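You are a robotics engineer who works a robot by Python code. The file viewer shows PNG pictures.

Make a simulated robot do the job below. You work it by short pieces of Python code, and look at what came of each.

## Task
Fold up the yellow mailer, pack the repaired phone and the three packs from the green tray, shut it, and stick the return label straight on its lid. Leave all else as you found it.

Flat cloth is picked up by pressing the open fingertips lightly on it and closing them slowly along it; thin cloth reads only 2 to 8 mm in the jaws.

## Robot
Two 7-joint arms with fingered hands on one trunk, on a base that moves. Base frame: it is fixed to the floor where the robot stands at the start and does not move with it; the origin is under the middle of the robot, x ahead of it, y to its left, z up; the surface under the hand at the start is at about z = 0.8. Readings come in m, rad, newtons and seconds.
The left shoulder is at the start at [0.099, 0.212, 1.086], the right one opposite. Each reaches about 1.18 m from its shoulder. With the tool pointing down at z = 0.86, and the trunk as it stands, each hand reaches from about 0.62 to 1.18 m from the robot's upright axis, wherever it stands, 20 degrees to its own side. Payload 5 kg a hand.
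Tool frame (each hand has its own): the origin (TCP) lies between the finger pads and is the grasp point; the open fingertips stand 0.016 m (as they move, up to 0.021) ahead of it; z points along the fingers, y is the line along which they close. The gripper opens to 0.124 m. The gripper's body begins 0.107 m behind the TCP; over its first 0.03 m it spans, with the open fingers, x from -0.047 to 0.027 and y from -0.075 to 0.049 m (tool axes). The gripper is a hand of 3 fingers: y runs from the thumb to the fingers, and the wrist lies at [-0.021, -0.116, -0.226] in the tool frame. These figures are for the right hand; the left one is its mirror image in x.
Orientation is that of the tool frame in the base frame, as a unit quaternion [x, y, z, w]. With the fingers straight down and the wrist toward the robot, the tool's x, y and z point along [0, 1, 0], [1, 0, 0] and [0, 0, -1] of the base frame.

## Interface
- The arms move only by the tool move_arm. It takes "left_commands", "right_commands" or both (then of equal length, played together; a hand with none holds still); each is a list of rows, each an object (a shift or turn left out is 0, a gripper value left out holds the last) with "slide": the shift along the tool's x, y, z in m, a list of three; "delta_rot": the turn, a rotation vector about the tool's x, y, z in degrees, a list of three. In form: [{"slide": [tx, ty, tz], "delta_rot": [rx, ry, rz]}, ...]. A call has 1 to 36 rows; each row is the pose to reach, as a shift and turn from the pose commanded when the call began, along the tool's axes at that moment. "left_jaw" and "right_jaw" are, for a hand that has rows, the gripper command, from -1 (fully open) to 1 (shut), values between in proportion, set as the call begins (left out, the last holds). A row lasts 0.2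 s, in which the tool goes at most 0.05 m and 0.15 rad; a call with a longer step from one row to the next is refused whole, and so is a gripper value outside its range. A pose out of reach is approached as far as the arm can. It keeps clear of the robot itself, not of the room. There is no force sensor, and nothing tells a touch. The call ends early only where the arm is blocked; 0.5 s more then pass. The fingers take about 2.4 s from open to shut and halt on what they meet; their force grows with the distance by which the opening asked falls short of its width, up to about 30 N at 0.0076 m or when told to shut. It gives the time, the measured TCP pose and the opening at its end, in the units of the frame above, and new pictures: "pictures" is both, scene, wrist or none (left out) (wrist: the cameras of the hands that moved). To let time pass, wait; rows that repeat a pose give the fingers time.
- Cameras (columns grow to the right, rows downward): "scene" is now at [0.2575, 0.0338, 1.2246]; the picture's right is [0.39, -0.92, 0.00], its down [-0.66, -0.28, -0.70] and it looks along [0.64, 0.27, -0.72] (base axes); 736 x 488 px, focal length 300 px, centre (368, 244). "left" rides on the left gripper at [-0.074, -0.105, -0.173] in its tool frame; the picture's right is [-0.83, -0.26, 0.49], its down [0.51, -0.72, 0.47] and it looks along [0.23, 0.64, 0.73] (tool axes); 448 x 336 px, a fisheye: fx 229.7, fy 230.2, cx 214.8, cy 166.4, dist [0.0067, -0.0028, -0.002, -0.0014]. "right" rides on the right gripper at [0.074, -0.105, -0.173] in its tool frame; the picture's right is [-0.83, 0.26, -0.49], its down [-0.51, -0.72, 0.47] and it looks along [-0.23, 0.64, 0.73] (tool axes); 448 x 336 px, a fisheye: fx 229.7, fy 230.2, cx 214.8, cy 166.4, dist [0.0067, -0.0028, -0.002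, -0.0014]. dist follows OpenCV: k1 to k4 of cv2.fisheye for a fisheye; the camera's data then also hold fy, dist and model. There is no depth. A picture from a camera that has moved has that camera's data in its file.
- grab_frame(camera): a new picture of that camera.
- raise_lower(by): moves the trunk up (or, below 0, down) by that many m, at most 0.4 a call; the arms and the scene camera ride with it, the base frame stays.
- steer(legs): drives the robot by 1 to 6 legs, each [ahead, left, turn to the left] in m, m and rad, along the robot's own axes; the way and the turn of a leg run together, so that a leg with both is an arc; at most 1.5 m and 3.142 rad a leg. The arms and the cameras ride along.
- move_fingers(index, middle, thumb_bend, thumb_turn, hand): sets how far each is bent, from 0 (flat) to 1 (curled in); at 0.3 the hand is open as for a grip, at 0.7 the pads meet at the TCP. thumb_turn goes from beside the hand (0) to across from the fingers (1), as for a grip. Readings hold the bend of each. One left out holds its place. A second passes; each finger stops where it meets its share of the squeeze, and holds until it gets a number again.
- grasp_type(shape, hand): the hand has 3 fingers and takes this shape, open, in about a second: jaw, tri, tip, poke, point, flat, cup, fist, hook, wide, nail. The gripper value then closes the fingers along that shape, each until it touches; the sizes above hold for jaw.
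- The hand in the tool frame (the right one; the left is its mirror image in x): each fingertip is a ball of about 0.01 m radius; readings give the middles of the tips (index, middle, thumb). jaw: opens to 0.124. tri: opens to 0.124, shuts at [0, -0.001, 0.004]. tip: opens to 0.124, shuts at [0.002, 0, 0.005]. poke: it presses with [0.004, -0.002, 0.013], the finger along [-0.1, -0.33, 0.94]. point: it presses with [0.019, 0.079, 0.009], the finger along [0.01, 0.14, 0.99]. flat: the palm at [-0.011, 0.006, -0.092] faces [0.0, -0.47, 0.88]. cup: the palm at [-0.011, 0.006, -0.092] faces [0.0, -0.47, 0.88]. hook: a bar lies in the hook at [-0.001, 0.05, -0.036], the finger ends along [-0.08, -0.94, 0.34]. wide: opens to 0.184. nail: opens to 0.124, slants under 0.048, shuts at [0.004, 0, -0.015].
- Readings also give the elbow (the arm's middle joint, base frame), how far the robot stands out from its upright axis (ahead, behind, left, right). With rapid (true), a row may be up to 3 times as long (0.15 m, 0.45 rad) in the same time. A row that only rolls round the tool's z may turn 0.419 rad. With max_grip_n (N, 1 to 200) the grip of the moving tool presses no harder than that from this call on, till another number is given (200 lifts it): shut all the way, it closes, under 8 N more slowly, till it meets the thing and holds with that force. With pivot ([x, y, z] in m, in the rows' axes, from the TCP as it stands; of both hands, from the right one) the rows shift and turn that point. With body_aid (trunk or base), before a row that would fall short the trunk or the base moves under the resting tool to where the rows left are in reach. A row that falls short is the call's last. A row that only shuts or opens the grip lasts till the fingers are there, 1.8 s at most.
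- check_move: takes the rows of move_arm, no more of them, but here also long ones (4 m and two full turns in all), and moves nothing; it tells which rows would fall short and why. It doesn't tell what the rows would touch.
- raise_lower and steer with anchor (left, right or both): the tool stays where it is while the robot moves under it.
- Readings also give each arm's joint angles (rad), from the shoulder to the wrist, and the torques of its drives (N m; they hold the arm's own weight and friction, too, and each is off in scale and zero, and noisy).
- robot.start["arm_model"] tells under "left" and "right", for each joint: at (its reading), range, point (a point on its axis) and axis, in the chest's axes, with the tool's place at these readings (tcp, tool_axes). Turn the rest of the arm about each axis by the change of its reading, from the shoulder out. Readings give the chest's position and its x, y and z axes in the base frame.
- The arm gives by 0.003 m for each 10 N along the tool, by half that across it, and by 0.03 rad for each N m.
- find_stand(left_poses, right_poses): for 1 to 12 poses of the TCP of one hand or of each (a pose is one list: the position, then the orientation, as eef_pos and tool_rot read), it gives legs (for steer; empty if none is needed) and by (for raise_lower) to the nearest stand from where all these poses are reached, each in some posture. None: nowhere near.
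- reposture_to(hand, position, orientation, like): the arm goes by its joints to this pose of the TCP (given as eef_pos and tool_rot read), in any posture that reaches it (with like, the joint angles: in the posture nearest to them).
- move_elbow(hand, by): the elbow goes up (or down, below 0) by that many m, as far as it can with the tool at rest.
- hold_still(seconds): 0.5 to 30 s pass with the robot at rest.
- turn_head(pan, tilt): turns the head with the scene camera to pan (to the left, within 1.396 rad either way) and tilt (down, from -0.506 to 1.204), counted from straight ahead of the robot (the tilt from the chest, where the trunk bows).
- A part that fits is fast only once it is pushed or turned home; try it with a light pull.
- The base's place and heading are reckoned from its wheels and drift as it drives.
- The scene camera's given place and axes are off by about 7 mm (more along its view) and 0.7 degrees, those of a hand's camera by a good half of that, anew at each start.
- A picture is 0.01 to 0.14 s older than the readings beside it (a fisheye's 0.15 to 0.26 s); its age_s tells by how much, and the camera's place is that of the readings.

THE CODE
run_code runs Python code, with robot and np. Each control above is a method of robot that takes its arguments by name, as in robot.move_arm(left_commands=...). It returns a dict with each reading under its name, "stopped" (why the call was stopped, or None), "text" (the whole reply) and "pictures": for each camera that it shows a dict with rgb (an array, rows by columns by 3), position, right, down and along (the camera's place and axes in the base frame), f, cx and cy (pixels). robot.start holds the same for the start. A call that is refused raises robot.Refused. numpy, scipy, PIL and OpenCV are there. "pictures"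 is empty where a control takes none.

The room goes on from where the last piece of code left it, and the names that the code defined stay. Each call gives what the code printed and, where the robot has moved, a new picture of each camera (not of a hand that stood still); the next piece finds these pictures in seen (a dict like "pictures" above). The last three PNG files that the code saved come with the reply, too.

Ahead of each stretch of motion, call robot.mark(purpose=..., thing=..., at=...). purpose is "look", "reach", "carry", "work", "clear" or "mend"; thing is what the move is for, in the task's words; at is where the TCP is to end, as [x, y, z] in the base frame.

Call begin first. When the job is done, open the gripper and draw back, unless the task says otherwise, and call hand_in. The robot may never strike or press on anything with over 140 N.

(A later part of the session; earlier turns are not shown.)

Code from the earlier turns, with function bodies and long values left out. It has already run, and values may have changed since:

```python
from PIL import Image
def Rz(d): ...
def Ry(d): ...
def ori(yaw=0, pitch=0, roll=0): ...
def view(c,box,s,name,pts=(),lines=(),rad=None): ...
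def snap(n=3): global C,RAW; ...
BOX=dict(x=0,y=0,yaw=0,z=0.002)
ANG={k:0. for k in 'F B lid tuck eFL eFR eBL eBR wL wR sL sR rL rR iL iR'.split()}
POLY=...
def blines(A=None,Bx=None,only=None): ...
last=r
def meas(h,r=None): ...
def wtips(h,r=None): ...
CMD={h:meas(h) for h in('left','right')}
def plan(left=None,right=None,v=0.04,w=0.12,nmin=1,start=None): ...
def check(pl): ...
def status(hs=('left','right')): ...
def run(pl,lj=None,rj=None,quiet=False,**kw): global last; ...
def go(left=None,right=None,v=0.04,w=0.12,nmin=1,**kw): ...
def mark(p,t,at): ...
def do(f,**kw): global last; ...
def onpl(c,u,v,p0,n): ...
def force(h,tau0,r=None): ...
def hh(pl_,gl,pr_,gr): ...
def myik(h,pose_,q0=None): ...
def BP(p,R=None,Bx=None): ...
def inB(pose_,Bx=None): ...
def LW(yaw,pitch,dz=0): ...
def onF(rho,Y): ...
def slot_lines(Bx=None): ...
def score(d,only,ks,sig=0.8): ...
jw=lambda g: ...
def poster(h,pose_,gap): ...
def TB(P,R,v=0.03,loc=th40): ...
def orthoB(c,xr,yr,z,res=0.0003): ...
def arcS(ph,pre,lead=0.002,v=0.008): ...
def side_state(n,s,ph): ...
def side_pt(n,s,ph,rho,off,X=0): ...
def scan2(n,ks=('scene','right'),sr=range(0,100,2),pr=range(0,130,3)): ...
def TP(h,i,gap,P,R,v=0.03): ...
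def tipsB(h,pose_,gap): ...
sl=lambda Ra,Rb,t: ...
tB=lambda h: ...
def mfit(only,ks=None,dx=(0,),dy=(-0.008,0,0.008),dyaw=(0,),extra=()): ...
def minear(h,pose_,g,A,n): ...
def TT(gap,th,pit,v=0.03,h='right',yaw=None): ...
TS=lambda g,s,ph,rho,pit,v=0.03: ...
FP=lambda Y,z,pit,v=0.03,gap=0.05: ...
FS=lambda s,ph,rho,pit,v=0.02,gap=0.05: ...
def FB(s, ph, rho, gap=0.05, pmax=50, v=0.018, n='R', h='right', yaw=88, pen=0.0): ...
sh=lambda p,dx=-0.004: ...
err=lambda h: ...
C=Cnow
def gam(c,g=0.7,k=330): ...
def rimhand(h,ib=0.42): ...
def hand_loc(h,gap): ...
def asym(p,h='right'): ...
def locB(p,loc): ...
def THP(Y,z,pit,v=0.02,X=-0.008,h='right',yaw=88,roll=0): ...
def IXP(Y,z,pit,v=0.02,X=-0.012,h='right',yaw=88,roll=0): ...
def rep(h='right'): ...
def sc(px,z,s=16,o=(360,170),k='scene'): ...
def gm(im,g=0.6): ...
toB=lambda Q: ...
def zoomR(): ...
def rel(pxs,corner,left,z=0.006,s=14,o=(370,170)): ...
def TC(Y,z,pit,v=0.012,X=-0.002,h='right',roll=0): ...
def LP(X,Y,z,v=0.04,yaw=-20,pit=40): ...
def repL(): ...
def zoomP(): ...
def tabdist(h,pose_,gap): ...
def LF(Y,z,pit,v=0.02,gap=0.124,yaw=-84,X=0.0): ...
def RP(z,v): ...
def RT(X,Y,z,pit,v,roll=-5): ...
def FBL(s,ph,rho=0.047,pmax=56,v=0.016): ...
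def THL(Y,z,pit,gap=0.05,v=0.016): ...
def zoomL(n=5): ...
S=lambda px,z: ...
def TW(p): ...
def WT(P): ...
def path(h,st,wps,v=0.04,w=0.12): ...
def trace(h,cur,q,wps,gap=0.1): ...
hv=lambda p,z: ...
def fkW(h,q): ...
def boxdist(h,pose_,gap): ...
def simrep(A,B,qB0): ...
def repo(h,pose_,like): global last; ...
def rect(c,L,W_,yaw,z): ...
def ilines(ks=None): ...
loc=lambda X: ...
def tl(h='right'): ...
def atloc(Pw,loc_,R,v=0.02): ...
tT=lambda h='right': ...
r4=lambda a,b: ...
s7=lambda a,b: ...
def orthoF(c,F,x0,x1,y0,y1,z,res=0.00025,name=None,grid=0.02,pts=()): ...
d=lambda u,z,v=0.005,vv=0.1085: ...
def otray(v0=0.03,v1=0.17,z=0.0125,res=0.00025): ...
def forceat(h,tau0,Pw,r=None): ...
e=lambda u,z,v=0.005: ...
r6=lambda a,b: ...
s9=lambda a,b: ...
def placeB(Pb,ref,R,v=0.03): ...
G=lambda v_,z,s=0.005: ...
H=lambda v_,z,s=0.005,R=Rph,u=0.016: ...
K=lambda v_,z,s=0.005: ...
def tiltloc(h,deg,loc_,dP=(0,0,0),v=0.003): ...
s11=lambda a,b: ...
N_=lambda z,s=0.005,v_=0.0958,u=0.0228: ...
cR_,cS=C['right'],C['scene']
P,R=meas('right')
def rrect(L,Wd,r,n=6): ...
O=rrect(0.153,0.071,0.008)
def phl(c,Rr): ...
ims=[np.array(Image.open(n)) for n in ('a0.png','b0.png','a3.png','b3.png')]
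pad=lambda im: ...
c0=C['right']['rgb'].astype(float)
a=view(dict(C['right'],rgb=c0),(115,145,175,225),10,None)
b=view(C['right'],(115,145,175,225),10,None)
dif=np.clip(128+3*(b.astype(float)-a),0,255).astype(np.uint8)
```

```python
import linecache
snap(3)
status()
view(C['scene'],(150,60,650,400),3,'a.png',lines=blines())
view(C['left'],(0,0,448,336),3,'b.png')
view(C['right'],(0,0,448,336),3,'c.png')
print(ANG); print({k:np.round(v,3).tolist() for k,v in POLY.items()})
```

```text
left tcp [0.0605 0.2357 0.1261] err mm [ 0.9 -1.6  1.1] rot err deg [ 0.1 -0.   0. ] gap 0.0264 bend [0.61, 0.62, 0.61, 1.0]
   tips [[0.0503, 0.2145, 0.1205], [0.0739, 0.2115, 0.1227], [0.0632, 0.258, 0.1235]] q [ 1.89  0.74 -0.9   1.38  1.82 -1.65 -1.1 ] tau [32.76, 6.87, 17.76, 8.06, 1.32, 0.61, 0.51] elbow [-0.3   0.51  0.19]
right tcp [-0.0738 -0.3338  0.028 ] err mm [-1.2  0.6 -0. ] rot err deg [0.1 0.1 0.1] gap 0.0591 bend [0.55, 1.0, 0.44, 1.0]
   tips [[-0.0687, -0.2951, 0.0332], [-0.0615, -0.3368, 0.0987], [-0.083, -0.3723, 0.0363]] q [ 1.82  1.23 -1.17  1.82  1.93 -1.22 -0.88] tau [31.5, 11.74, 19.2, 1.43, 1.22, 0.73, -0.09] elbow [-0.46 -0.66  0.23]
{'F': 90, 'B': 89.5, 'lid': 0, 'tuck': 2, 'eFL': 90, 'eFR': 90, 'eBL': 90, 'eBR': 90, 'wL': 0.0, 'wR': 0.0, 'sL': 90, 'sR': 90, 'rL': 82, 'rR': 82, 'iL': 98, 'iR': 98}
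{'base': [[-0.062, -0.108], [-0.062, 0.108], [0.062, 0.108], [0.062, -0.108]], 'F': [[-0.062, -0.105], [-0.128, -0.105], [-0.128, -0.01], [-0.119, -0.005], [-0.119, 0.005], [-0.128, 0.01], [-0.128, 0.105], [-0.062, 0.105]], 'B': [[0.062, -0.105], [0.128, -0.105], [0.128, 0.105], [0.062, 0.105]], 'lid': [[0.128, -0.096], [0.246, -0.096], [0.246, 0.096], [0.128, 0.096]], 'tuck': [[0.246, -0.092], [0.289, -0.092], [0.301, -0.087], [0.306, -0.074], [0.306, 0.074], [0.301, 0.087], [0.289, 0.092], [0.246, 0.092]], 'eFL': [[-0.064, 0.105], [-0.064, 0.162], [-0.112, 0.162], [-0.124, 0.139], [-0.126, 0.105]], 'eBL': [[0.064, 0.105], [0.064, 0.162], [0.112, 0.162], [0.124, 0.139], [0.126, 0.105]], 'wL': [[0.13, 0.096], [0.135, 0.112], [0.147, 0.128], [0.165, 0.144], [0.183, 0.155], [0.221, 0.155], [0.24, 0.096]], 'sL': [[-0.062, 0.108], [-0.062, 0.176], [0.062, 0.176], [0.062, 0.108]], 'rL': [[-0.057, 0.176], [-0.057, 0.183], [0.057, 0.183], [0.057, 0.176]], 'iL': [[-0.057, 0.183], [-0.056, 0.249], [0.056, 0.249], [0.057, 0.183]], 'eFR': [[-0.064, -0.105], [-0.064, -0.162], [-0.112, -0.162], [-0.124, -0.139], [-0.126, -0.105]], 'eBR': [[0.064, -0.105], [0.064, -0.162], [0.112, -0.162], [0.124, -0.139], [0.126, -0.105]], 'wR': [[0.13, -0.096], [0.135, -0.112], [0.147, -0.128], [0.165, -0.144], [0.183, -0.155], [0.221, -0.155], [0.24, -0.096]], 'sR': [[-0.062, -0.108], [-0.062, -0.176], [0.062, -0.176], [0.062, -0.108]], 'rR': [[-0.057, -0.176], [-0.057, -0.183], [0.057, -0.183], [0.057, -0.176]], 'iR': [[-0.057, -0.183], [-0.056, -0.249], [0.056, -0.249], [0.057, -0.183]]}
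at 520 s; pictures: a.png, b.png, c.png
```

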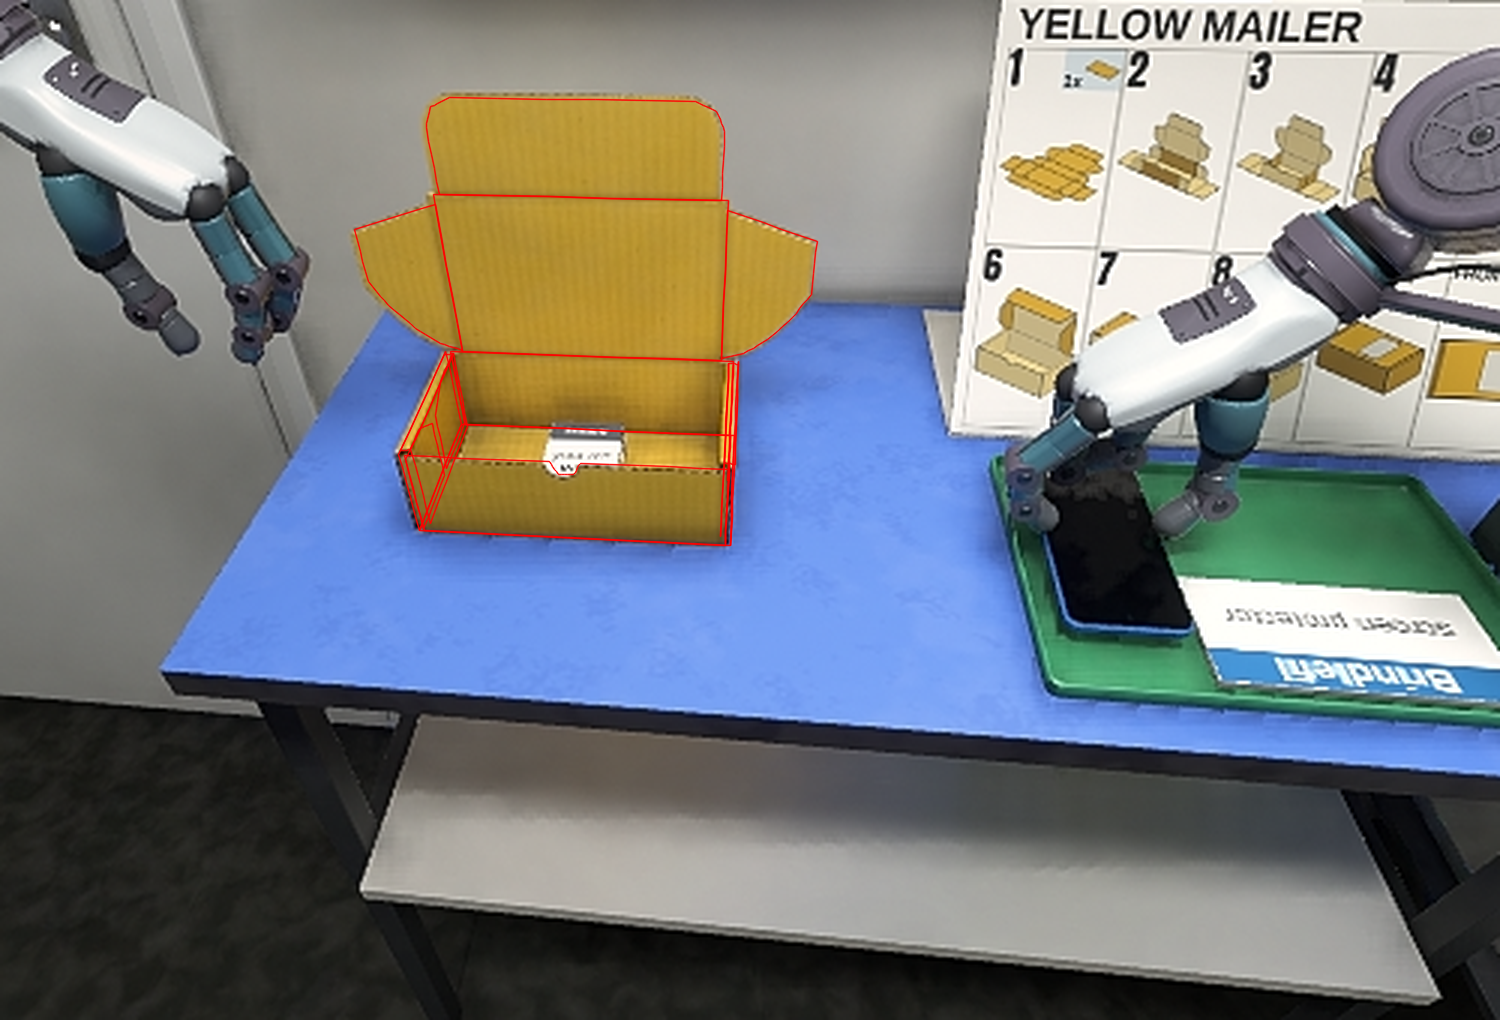

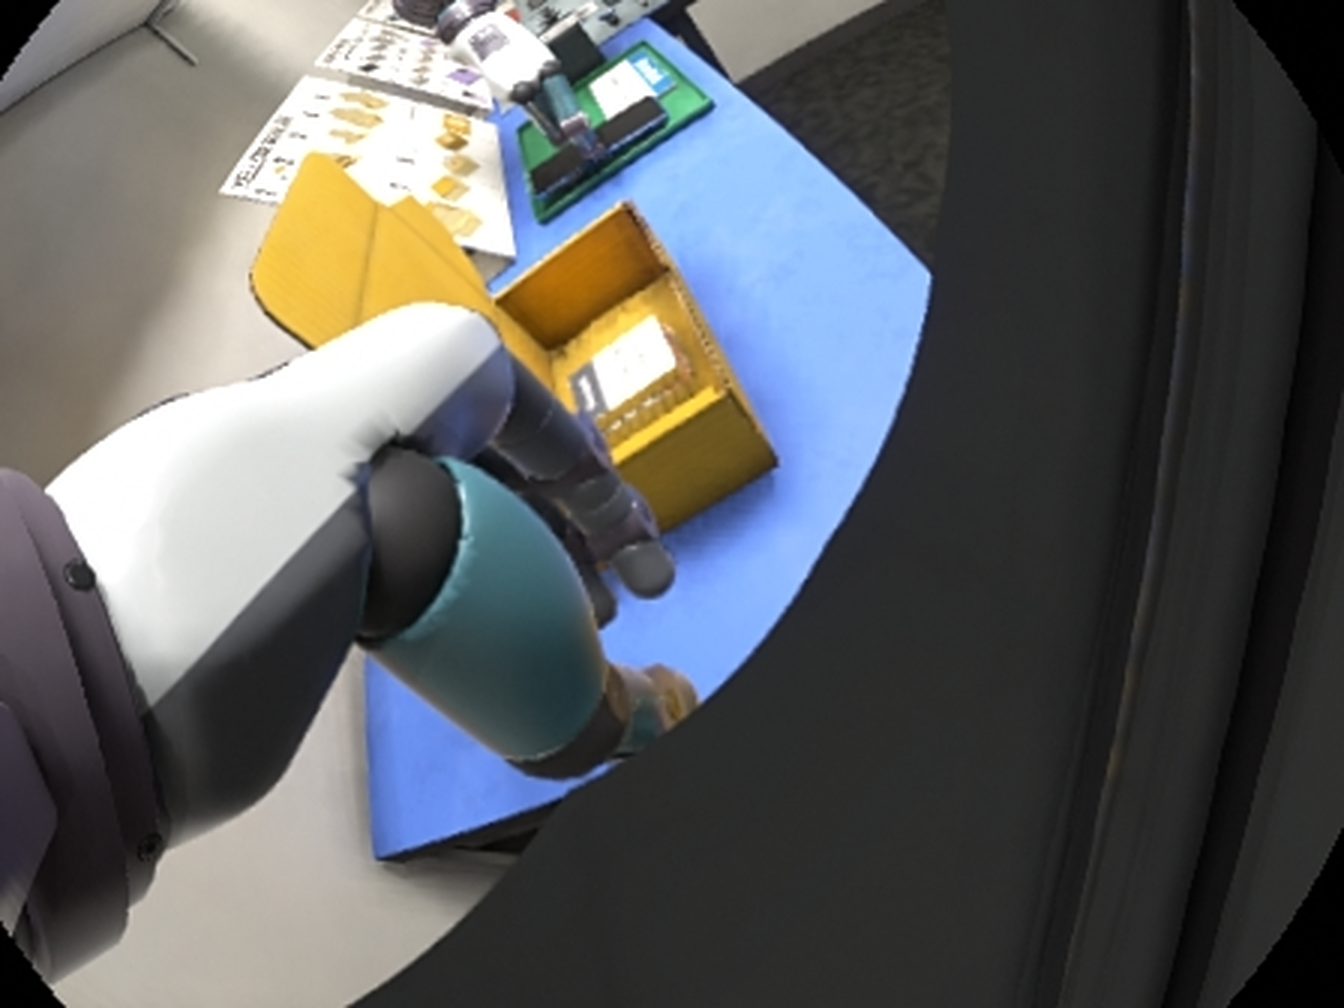

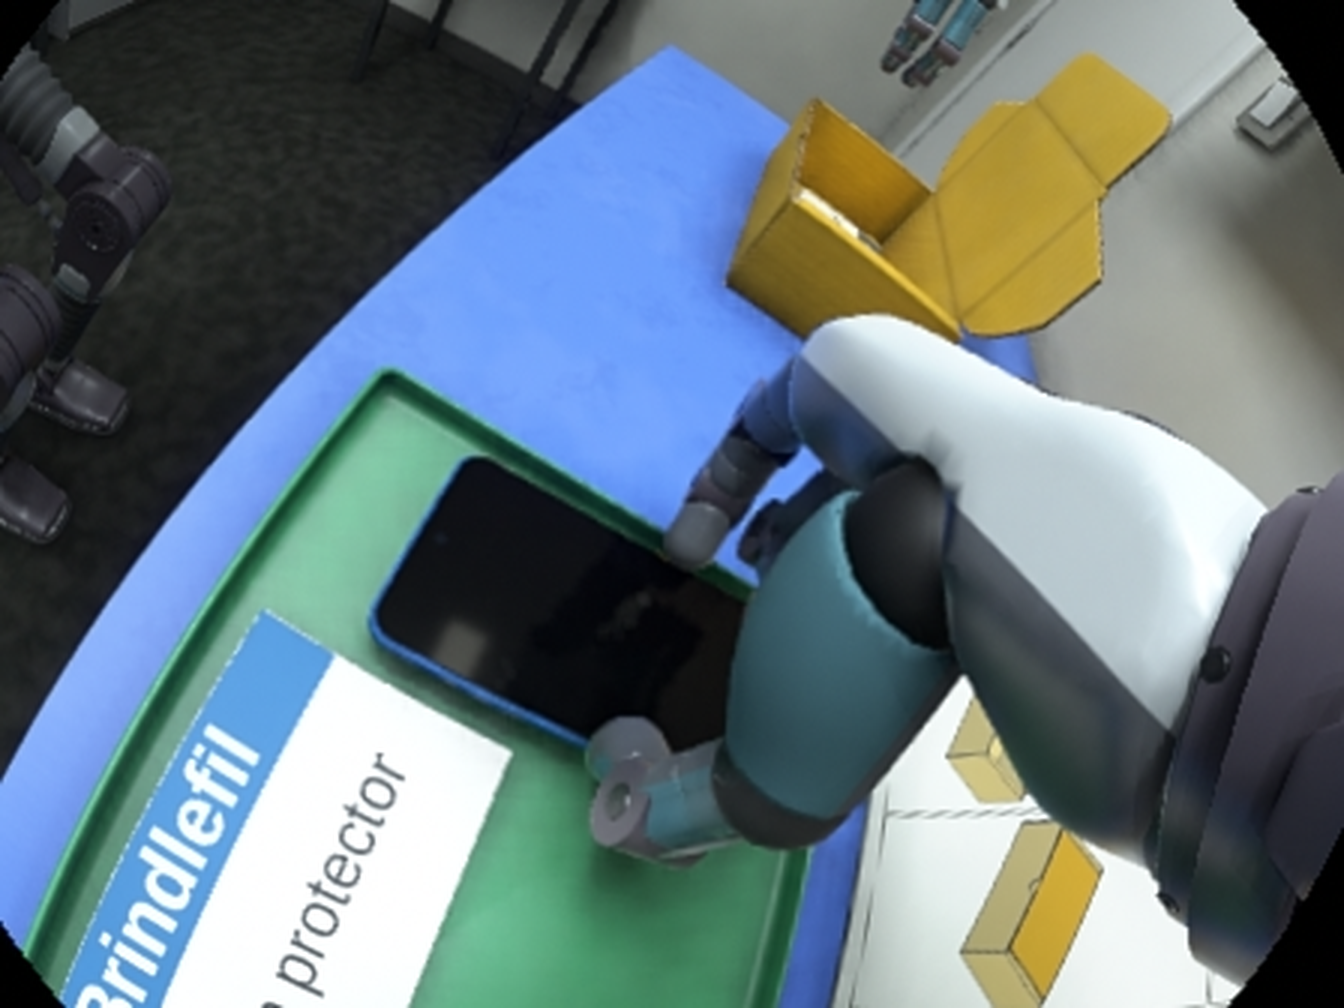

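```python
print(inB(CMD['right'])[0], tl())
Rb=ori(0,0,0)
PHT=4.5
def phone_pts(pose_):
    # phone corners (bottom) in W
    out=[]
    for sx in(-1,1):
        for sy in(-1,1):
            x=0.002+sx*0.078; out.append(pose_[0]+pose_[1]@np.array([x,-0.001+sy*0.037,0.013+np.tan(np.radians(PHT))*(x-0.002)]))
    return np.array(out)
toB=lambda P:((np.array(P)-[BOX['x'],BOX['y'],0])@Rz(BOX['yaw'])).round(4)
for roll in(-4,4):
    print(roll,toB(phone_pts(BP([-0.012,0,0.1],ori(0,0,roll)))))
```

```text
[-0.0492 -0.3496  0.028 ] [[ 0.0017  0.0389 -0.006 ]
 [-0.0124 -0.0022 -0.0707]
 [ 0.0025 -0.0397 -0.0075]]
-4 [[-0.05   -0.0763  0.0985]
 [ 0.024  -0.0763  0.0985]
 [-0.05    0.0785  0.0753]
 [ 0.024   0.0785  0.0753]]
4 [[-0.05   -0.0753  0.0879]
 [ 0.024  -0.0753  0.0879]
 [-0.05    0.0811  0.0865]
 [ 0.024   0.0811  0.0865]]
at 520 s; pictures: none, as the robot has not moved
```

```python
P0,R0=CMD['right']
wps=[(P0+[0,0.002,0.022],R0,0.011),
     (*BP([-0.047,-0.32,0.085],ori(78,0,1)),0.022),
     (*BP([-0.042,-0.24,0.112],ori(48,0,3)),0.028),
     (*BP([-0.035,-0.11,0.118],ori(14,0,4)),0.028),
     (*BP([-0.022,-0.025,0.114],ori(1,0,4)),0.022),
     (*BP([-0.015,-0.002,0.102],ori(0,0,4)),0.011)]
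pl=plan(right=wps,w=0.11)
print(len(pl['right'])); check(pl)
q=None
for p in pl['right'][::2]+[pl['right'][-1]]:
    q,e,el=myik('right',p,q)
    ph=toB(phone_pts(p))
    print(inB(p)[0].round(3),q.round(2),e,boxdist('right',p,0.075),poster('right',p,0.07),'ph minz',ph[:,2].min(),'maxX',ph[:,0].max(),'maxY',ph[:,1].max(),hh(CMD['left'],0.026,p,0.06)[2])
```

```text
21
every row is in reach
right fingertips at the last pose, as now bent (base frame): [[0.7, 0.552, 0.908], [0.665, 0.523, 0.972], [0.623, 0.533, 0.909]]
[-0.049 -0.349  0.039] [ 1.84  1.23 -1.16  1.82  1.94 -1.24 -0.87] 0.0002 (0.152, 'wR-md2') ('md3', 0.101) ph minz 0.0188 maxX 0.0271 maxY -0.3122 0.453
[-0.048 -0.335  0.066] [ 1.87  1.23 -1.15  1.85  1.91 -1.22 -0.74] 0.0 (0.134, 'wR-md2') ('md3', 0.111) ph minz 0.0471 maxX 0.0308 maxY -0.2912 0.437
[-0.046 -0.306  0.09 ] [ 1.91  1.22 -1.16  1.92  1.81 -1.15 -0.45] 0.0 (0.106, 'wR-md2') ('md3', 0.115) ph minz 0.0726 maxX 0.037 maxY -0.2472 0.412
[-0.044 -0.273  0.101] [ 1.95  1.19 -1.18  1.98  1.65 -1.11 -0.11] 0.0001 (0.079, 'wR-md2') ('md3', 0.116) ph minz 0.0848 maxX 0.0395 maxY -0.2015 0.382
[-0.042 -0.24   0.112] [ 1.99  1.15 -1.2   2.04  1.47 -1.12  0.25] 0.0001 (0.056, 'wR-md2') ('md3', 0.124) ph minz 0.0971 maxX 0.0382 maxY -0.159 0.354
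[-0.039 -0.193  0.114] [ 2.02  1.05 -1.23  2.08  1.27 -1.2   0.62] 0.0001 (0.029, 'wR-md2') ('md3', 0.141) ph minz 0.0997 maxX 0.0338 maxY -0.1059 0.315
[-0.037 -0.146  0.116] [ 2.05  0.93 -1.26  2.1   1.1  -1.34  0.95] 0.0 (0.02, 'wR-md2') ('md3', 0.165) ph minz 0.1024 maxX 0.026 maxY -0.0569 0.278
[-0.033 -0.1    0.118] [ 2.07  0.8  -1.29  2.08  1.   -1.48  1.21] 0.0 (0.016, 'wR-md2') ('md2', 0.192) ph minz 0.104 maxX 0.0179 maxY -0.0126 0.242
[-0.027 -0.057  0.116] [ 2.09  0.69 -1.31  2.02  0.95 -1.58  1.36] 0.0001 (0.011, 'lid-md2') ('md2', 0.22) ph minz 0.102 maxX 0.0167 maxY 0.0274 0.206
[-0.021 -0.02   0.112] [ 2.09  0.59 -1.34  1.96  0.91 -1.65  1.46] 0.0 (0.006, 'lid-md2') ('md2', 0.245) ph minz 0.0981 maxX 0.0164 maxY 0.0612 0.175
[-0.015 -0.002  0.102] [ 2.09  0.55 -1.35  1.92  0.89 -1.65  1.48] 0.0 (0.001, 'lid-md2') ('md2', 0.257) ph minz 0.0885 maxX 0.021 maxY 0.0791 0.153
[-0.015 -0.002  0.102] [ 2.09  0.55 -1.35  1.92  0.89 -1.65  1.48] 0.0 (0.001, 'lid-md2') ('md2', 0.257) ph minz 0.0885 maxX 0.021 maxY 0.0791 0.153
at 520 s; pictures: scene
```

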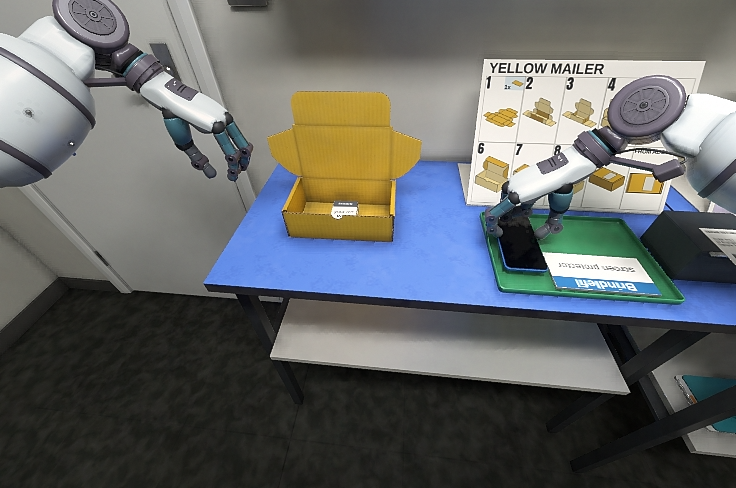

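```python
print([np.round(j['range'],2).tolist() for j in (robot.start['arm_model']['right']['joints'] if 'joints' in robot.start['arm_model']['right'] else [])])
mark('carry','repaired phone',BP([-0.010,-0.002,0.061])[0])
run(pl)
snap(2)
view(C['scene'],(230,80,470,260),6,'a.png',lines=blines(only=['F','sL','sR']))
view(C['left'],(60,0,330,220),5,'b.png')
view(C['right'],(0,0,448,336),3,'c.png')
print(tB('right'))
```

```text
[]
right tcp [0.018  0.0046 0.1019] err mm [ 0.1  1.6 -0.1] rot err deg [0.1 0.1 0.1] gap 0.0591 bend [0.55, 1.0, 0.44, 1.0]
   tips [[0.0566, -0.0005, 0.1079], [0.0131, -0.0123, 0.1715], [-0.0209, 0.013, 0.1097]] q [ 2.08  0.55 -1.35  1.93  0.88 -1.65  1.48] tau [43.45, 2.1, 19.16, 1.77, -1.34, 0.57, -0.06] elbow [-0.22 -0.43  0.25]
[[ 0.0237  0.0009  0.1079]
 [-0.0172 -0.0178  0.1715]
 [-0.0548  0.0015  0.1097]]
at 525 s; pictures: scene, right, a.png, b.png, c.png
```

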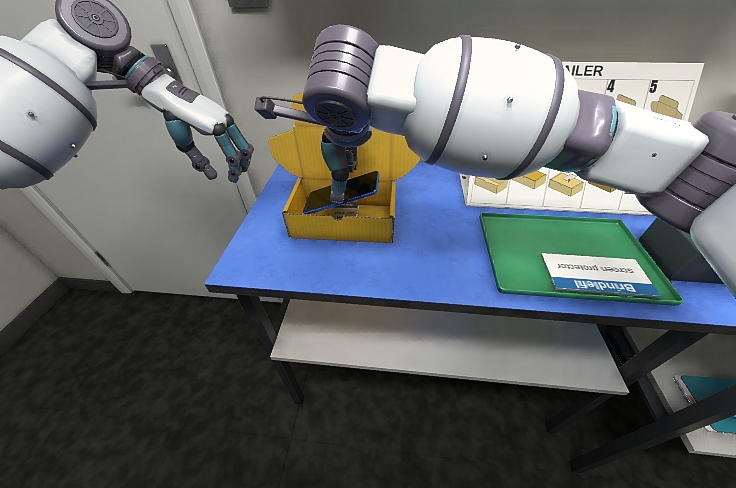

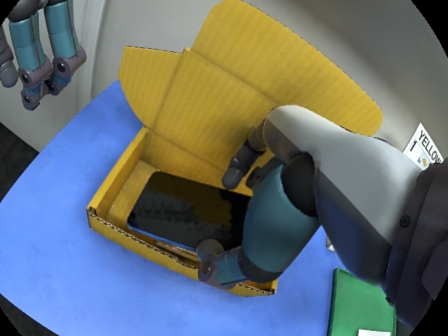

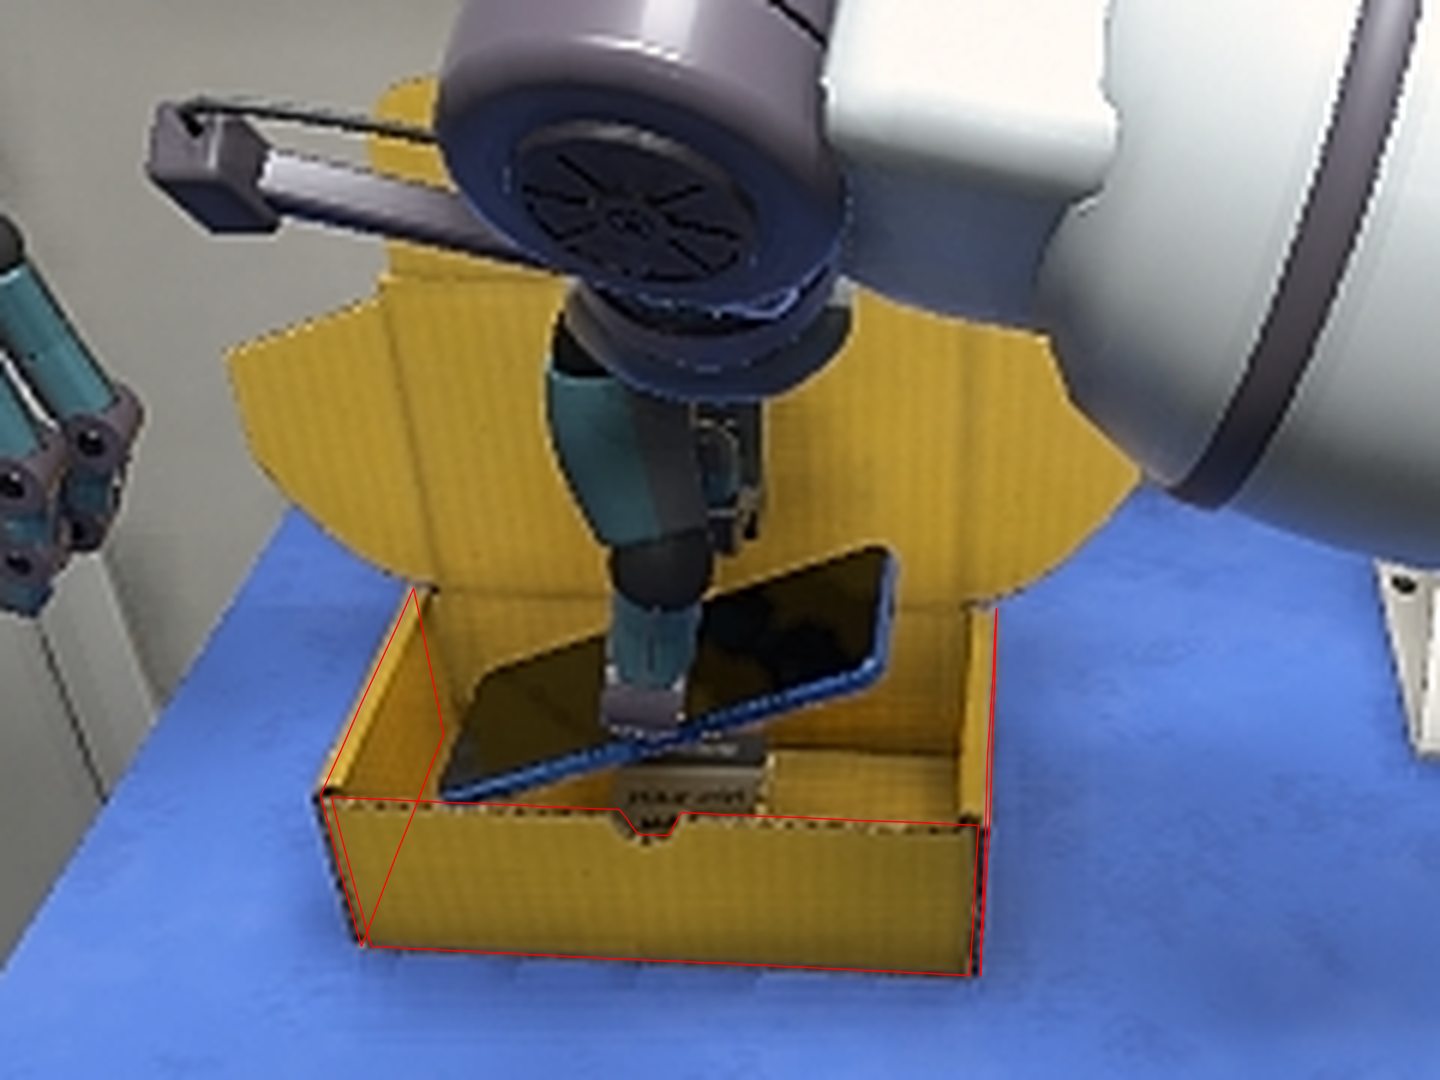

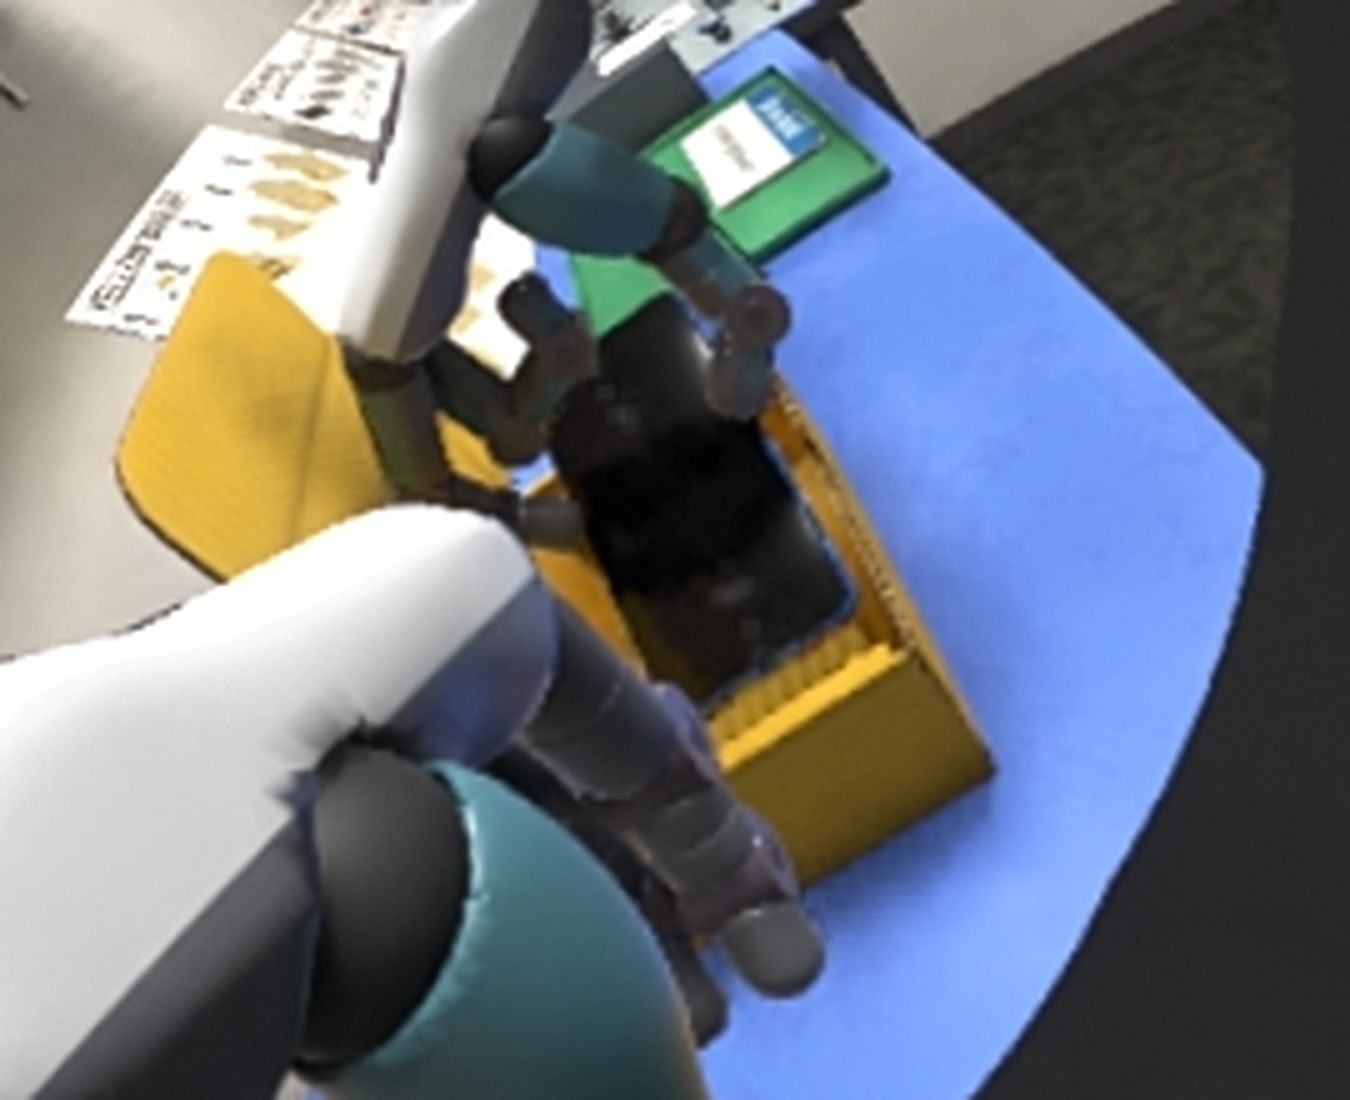

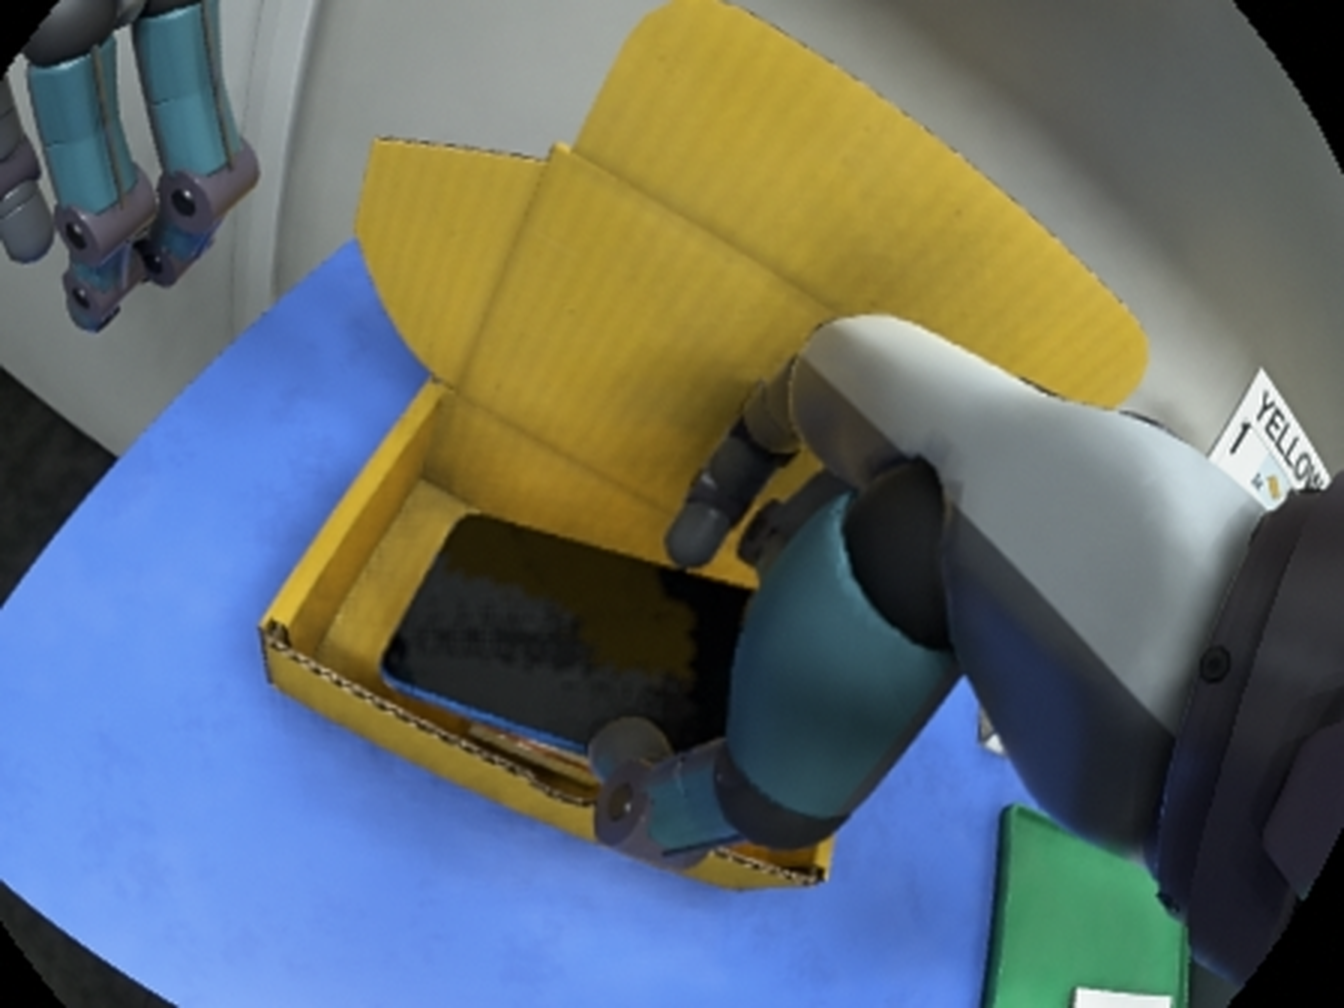

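```python
P,R=meas('right')
def phone_outline(tilt,cx=0.002,cz=0.0045,pose_=None):
    Pq,Rq=pose_ or (P,R); t=np.radians(tilt); pts=[]
    hl,hw,r=0.078,0.037,0.009
    for sx,sy,a0 in((1,1,0),(-1,1,90),(-1,-1,180),(1,-1,270)):
        for a in np.radians(np.linspace(a0,a0+90,4)):
            x=sx*(hl-r)+r*np.cos(a)+cx; y=sy*(hw-r)+r*np.sin(a)-0.001
            dz=cz-0.013
            pts.append(Pq+Rq@np.array([x*np.cos(t)-dz*np.sin(t),y,0.013+x*np.sin(t)+dz*np.cos(t)]))
    return [(pts[i],pts[(i+1)%len(pts)]) for i in range(len(pts))]
L=phone_outline(27)
view(C['scene'],(280,150,410,240),10,'a.png',lines=L)
view(C['right'],(80,140,300,300),6,'c.png',lines=L)
view(C['left'],(140,40,260,170),9,'b.png',lines=L)
```

```text
at 525 s; pictures: a.png, c.png, b.png
```

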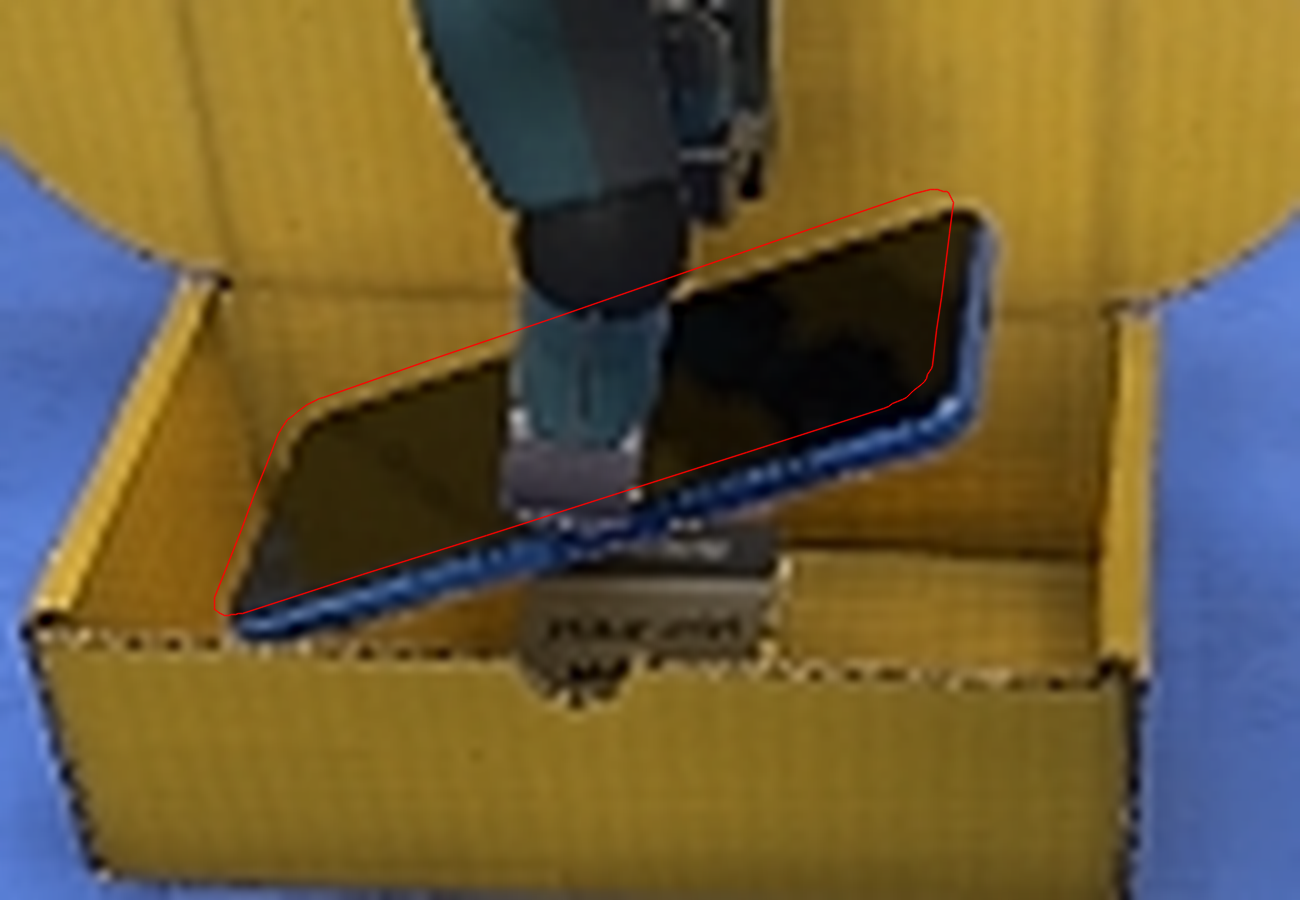

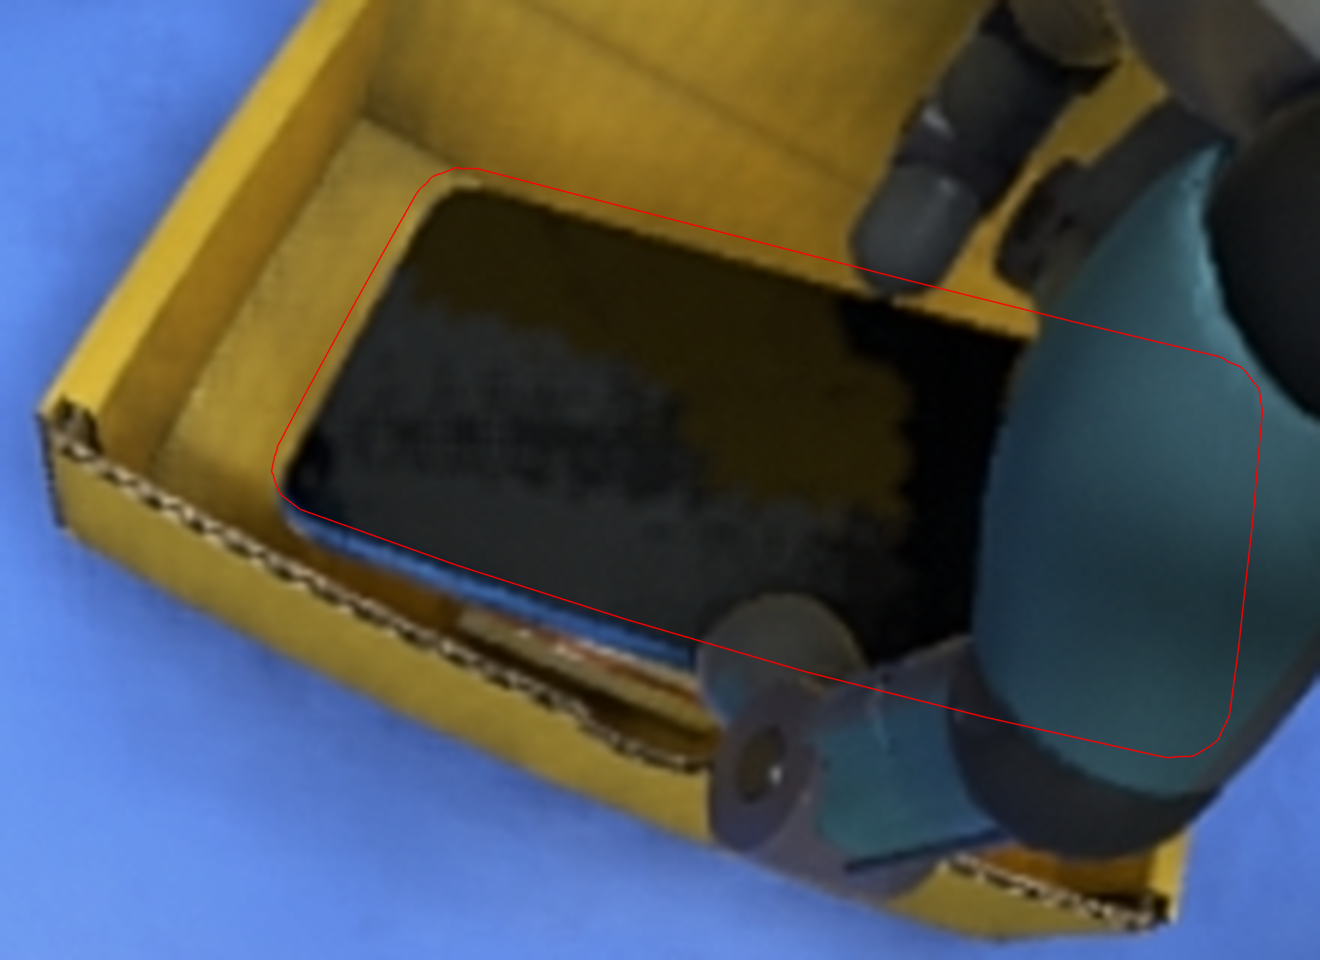

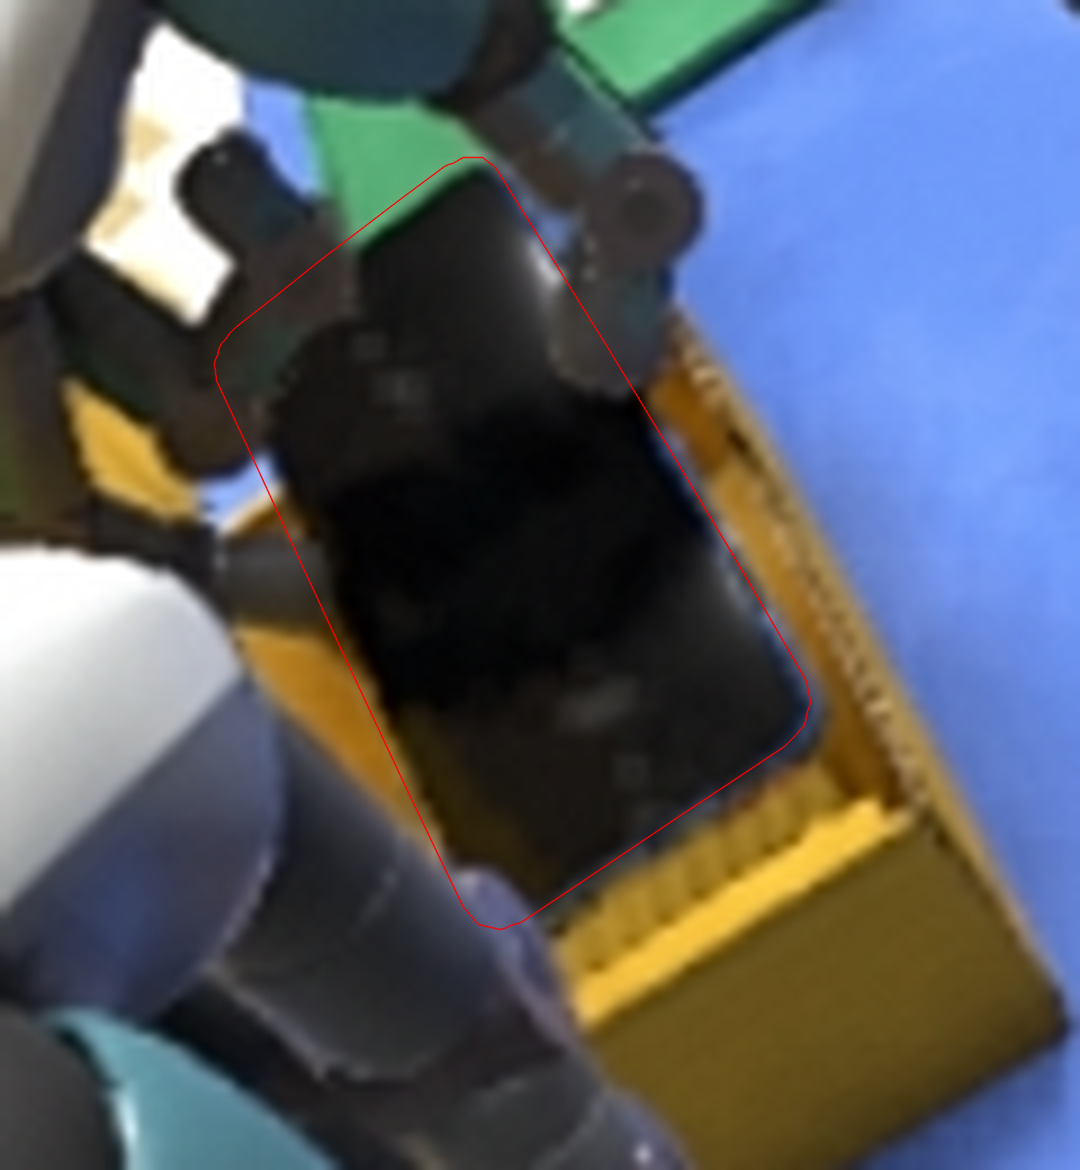

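```python
wps=[(*BP([-0.013,-0.002,0.085],ori(0,0,13)),0.012),(*BP([-0.011,-0.002,0.068],ori(0,0,19)),0.01),(*BP([-0.010,-0.002,0.060],ori(0,0,20)),0.006)]
pl=plan(right=wps,w=0.09)
print(len(pl['right']))
tau0=last['right_joint torques']
run(pl)
print(force('right',tau0))
snap(2)
P,R=meas('right')
L=phone_outline(26,cz=0.009)
view(C['scene'],(250,130,440,260),8,'a.png',lines=L+blines(only=['F']))
view(C['left'],(120,30,300,200),6,'b.png')
view(C['right'],(0,0,448,336),3,'c.png',lines=L)
print(tB('right'))
```

```text
5
right tcp [0.0233 0.0027 0.0628] err mm [0.5 0.6 2.8] rot err deg [0.1 0.1 0.1] gap 0.0591 bend [0.55, 1.0, 0.44, 1.0]
   tips [[0.0616, -0.004, 0.0689], [0.0154, -0.0324, 0.125], [-0.0162, 0.0104, 0.0701]] q [ 1.92  0.66 -1.29  1.99  0.8  -1.38  1.58] tau [38.09, 4.5, 16.56, 1.75, -1.05, -0.02, -0.3] elbow [-0.26 -0.48  0.19]
[-0.5 -1.5 -4.5]
[[ 0.0293 -0.0018  0.0689]
 [-0.0116 -0.0373  0.125 ]
 [-0.0498 -0.0003  0.0701]]
at 526 s; pictures: scene, right, a.png, b.png, c.png
```

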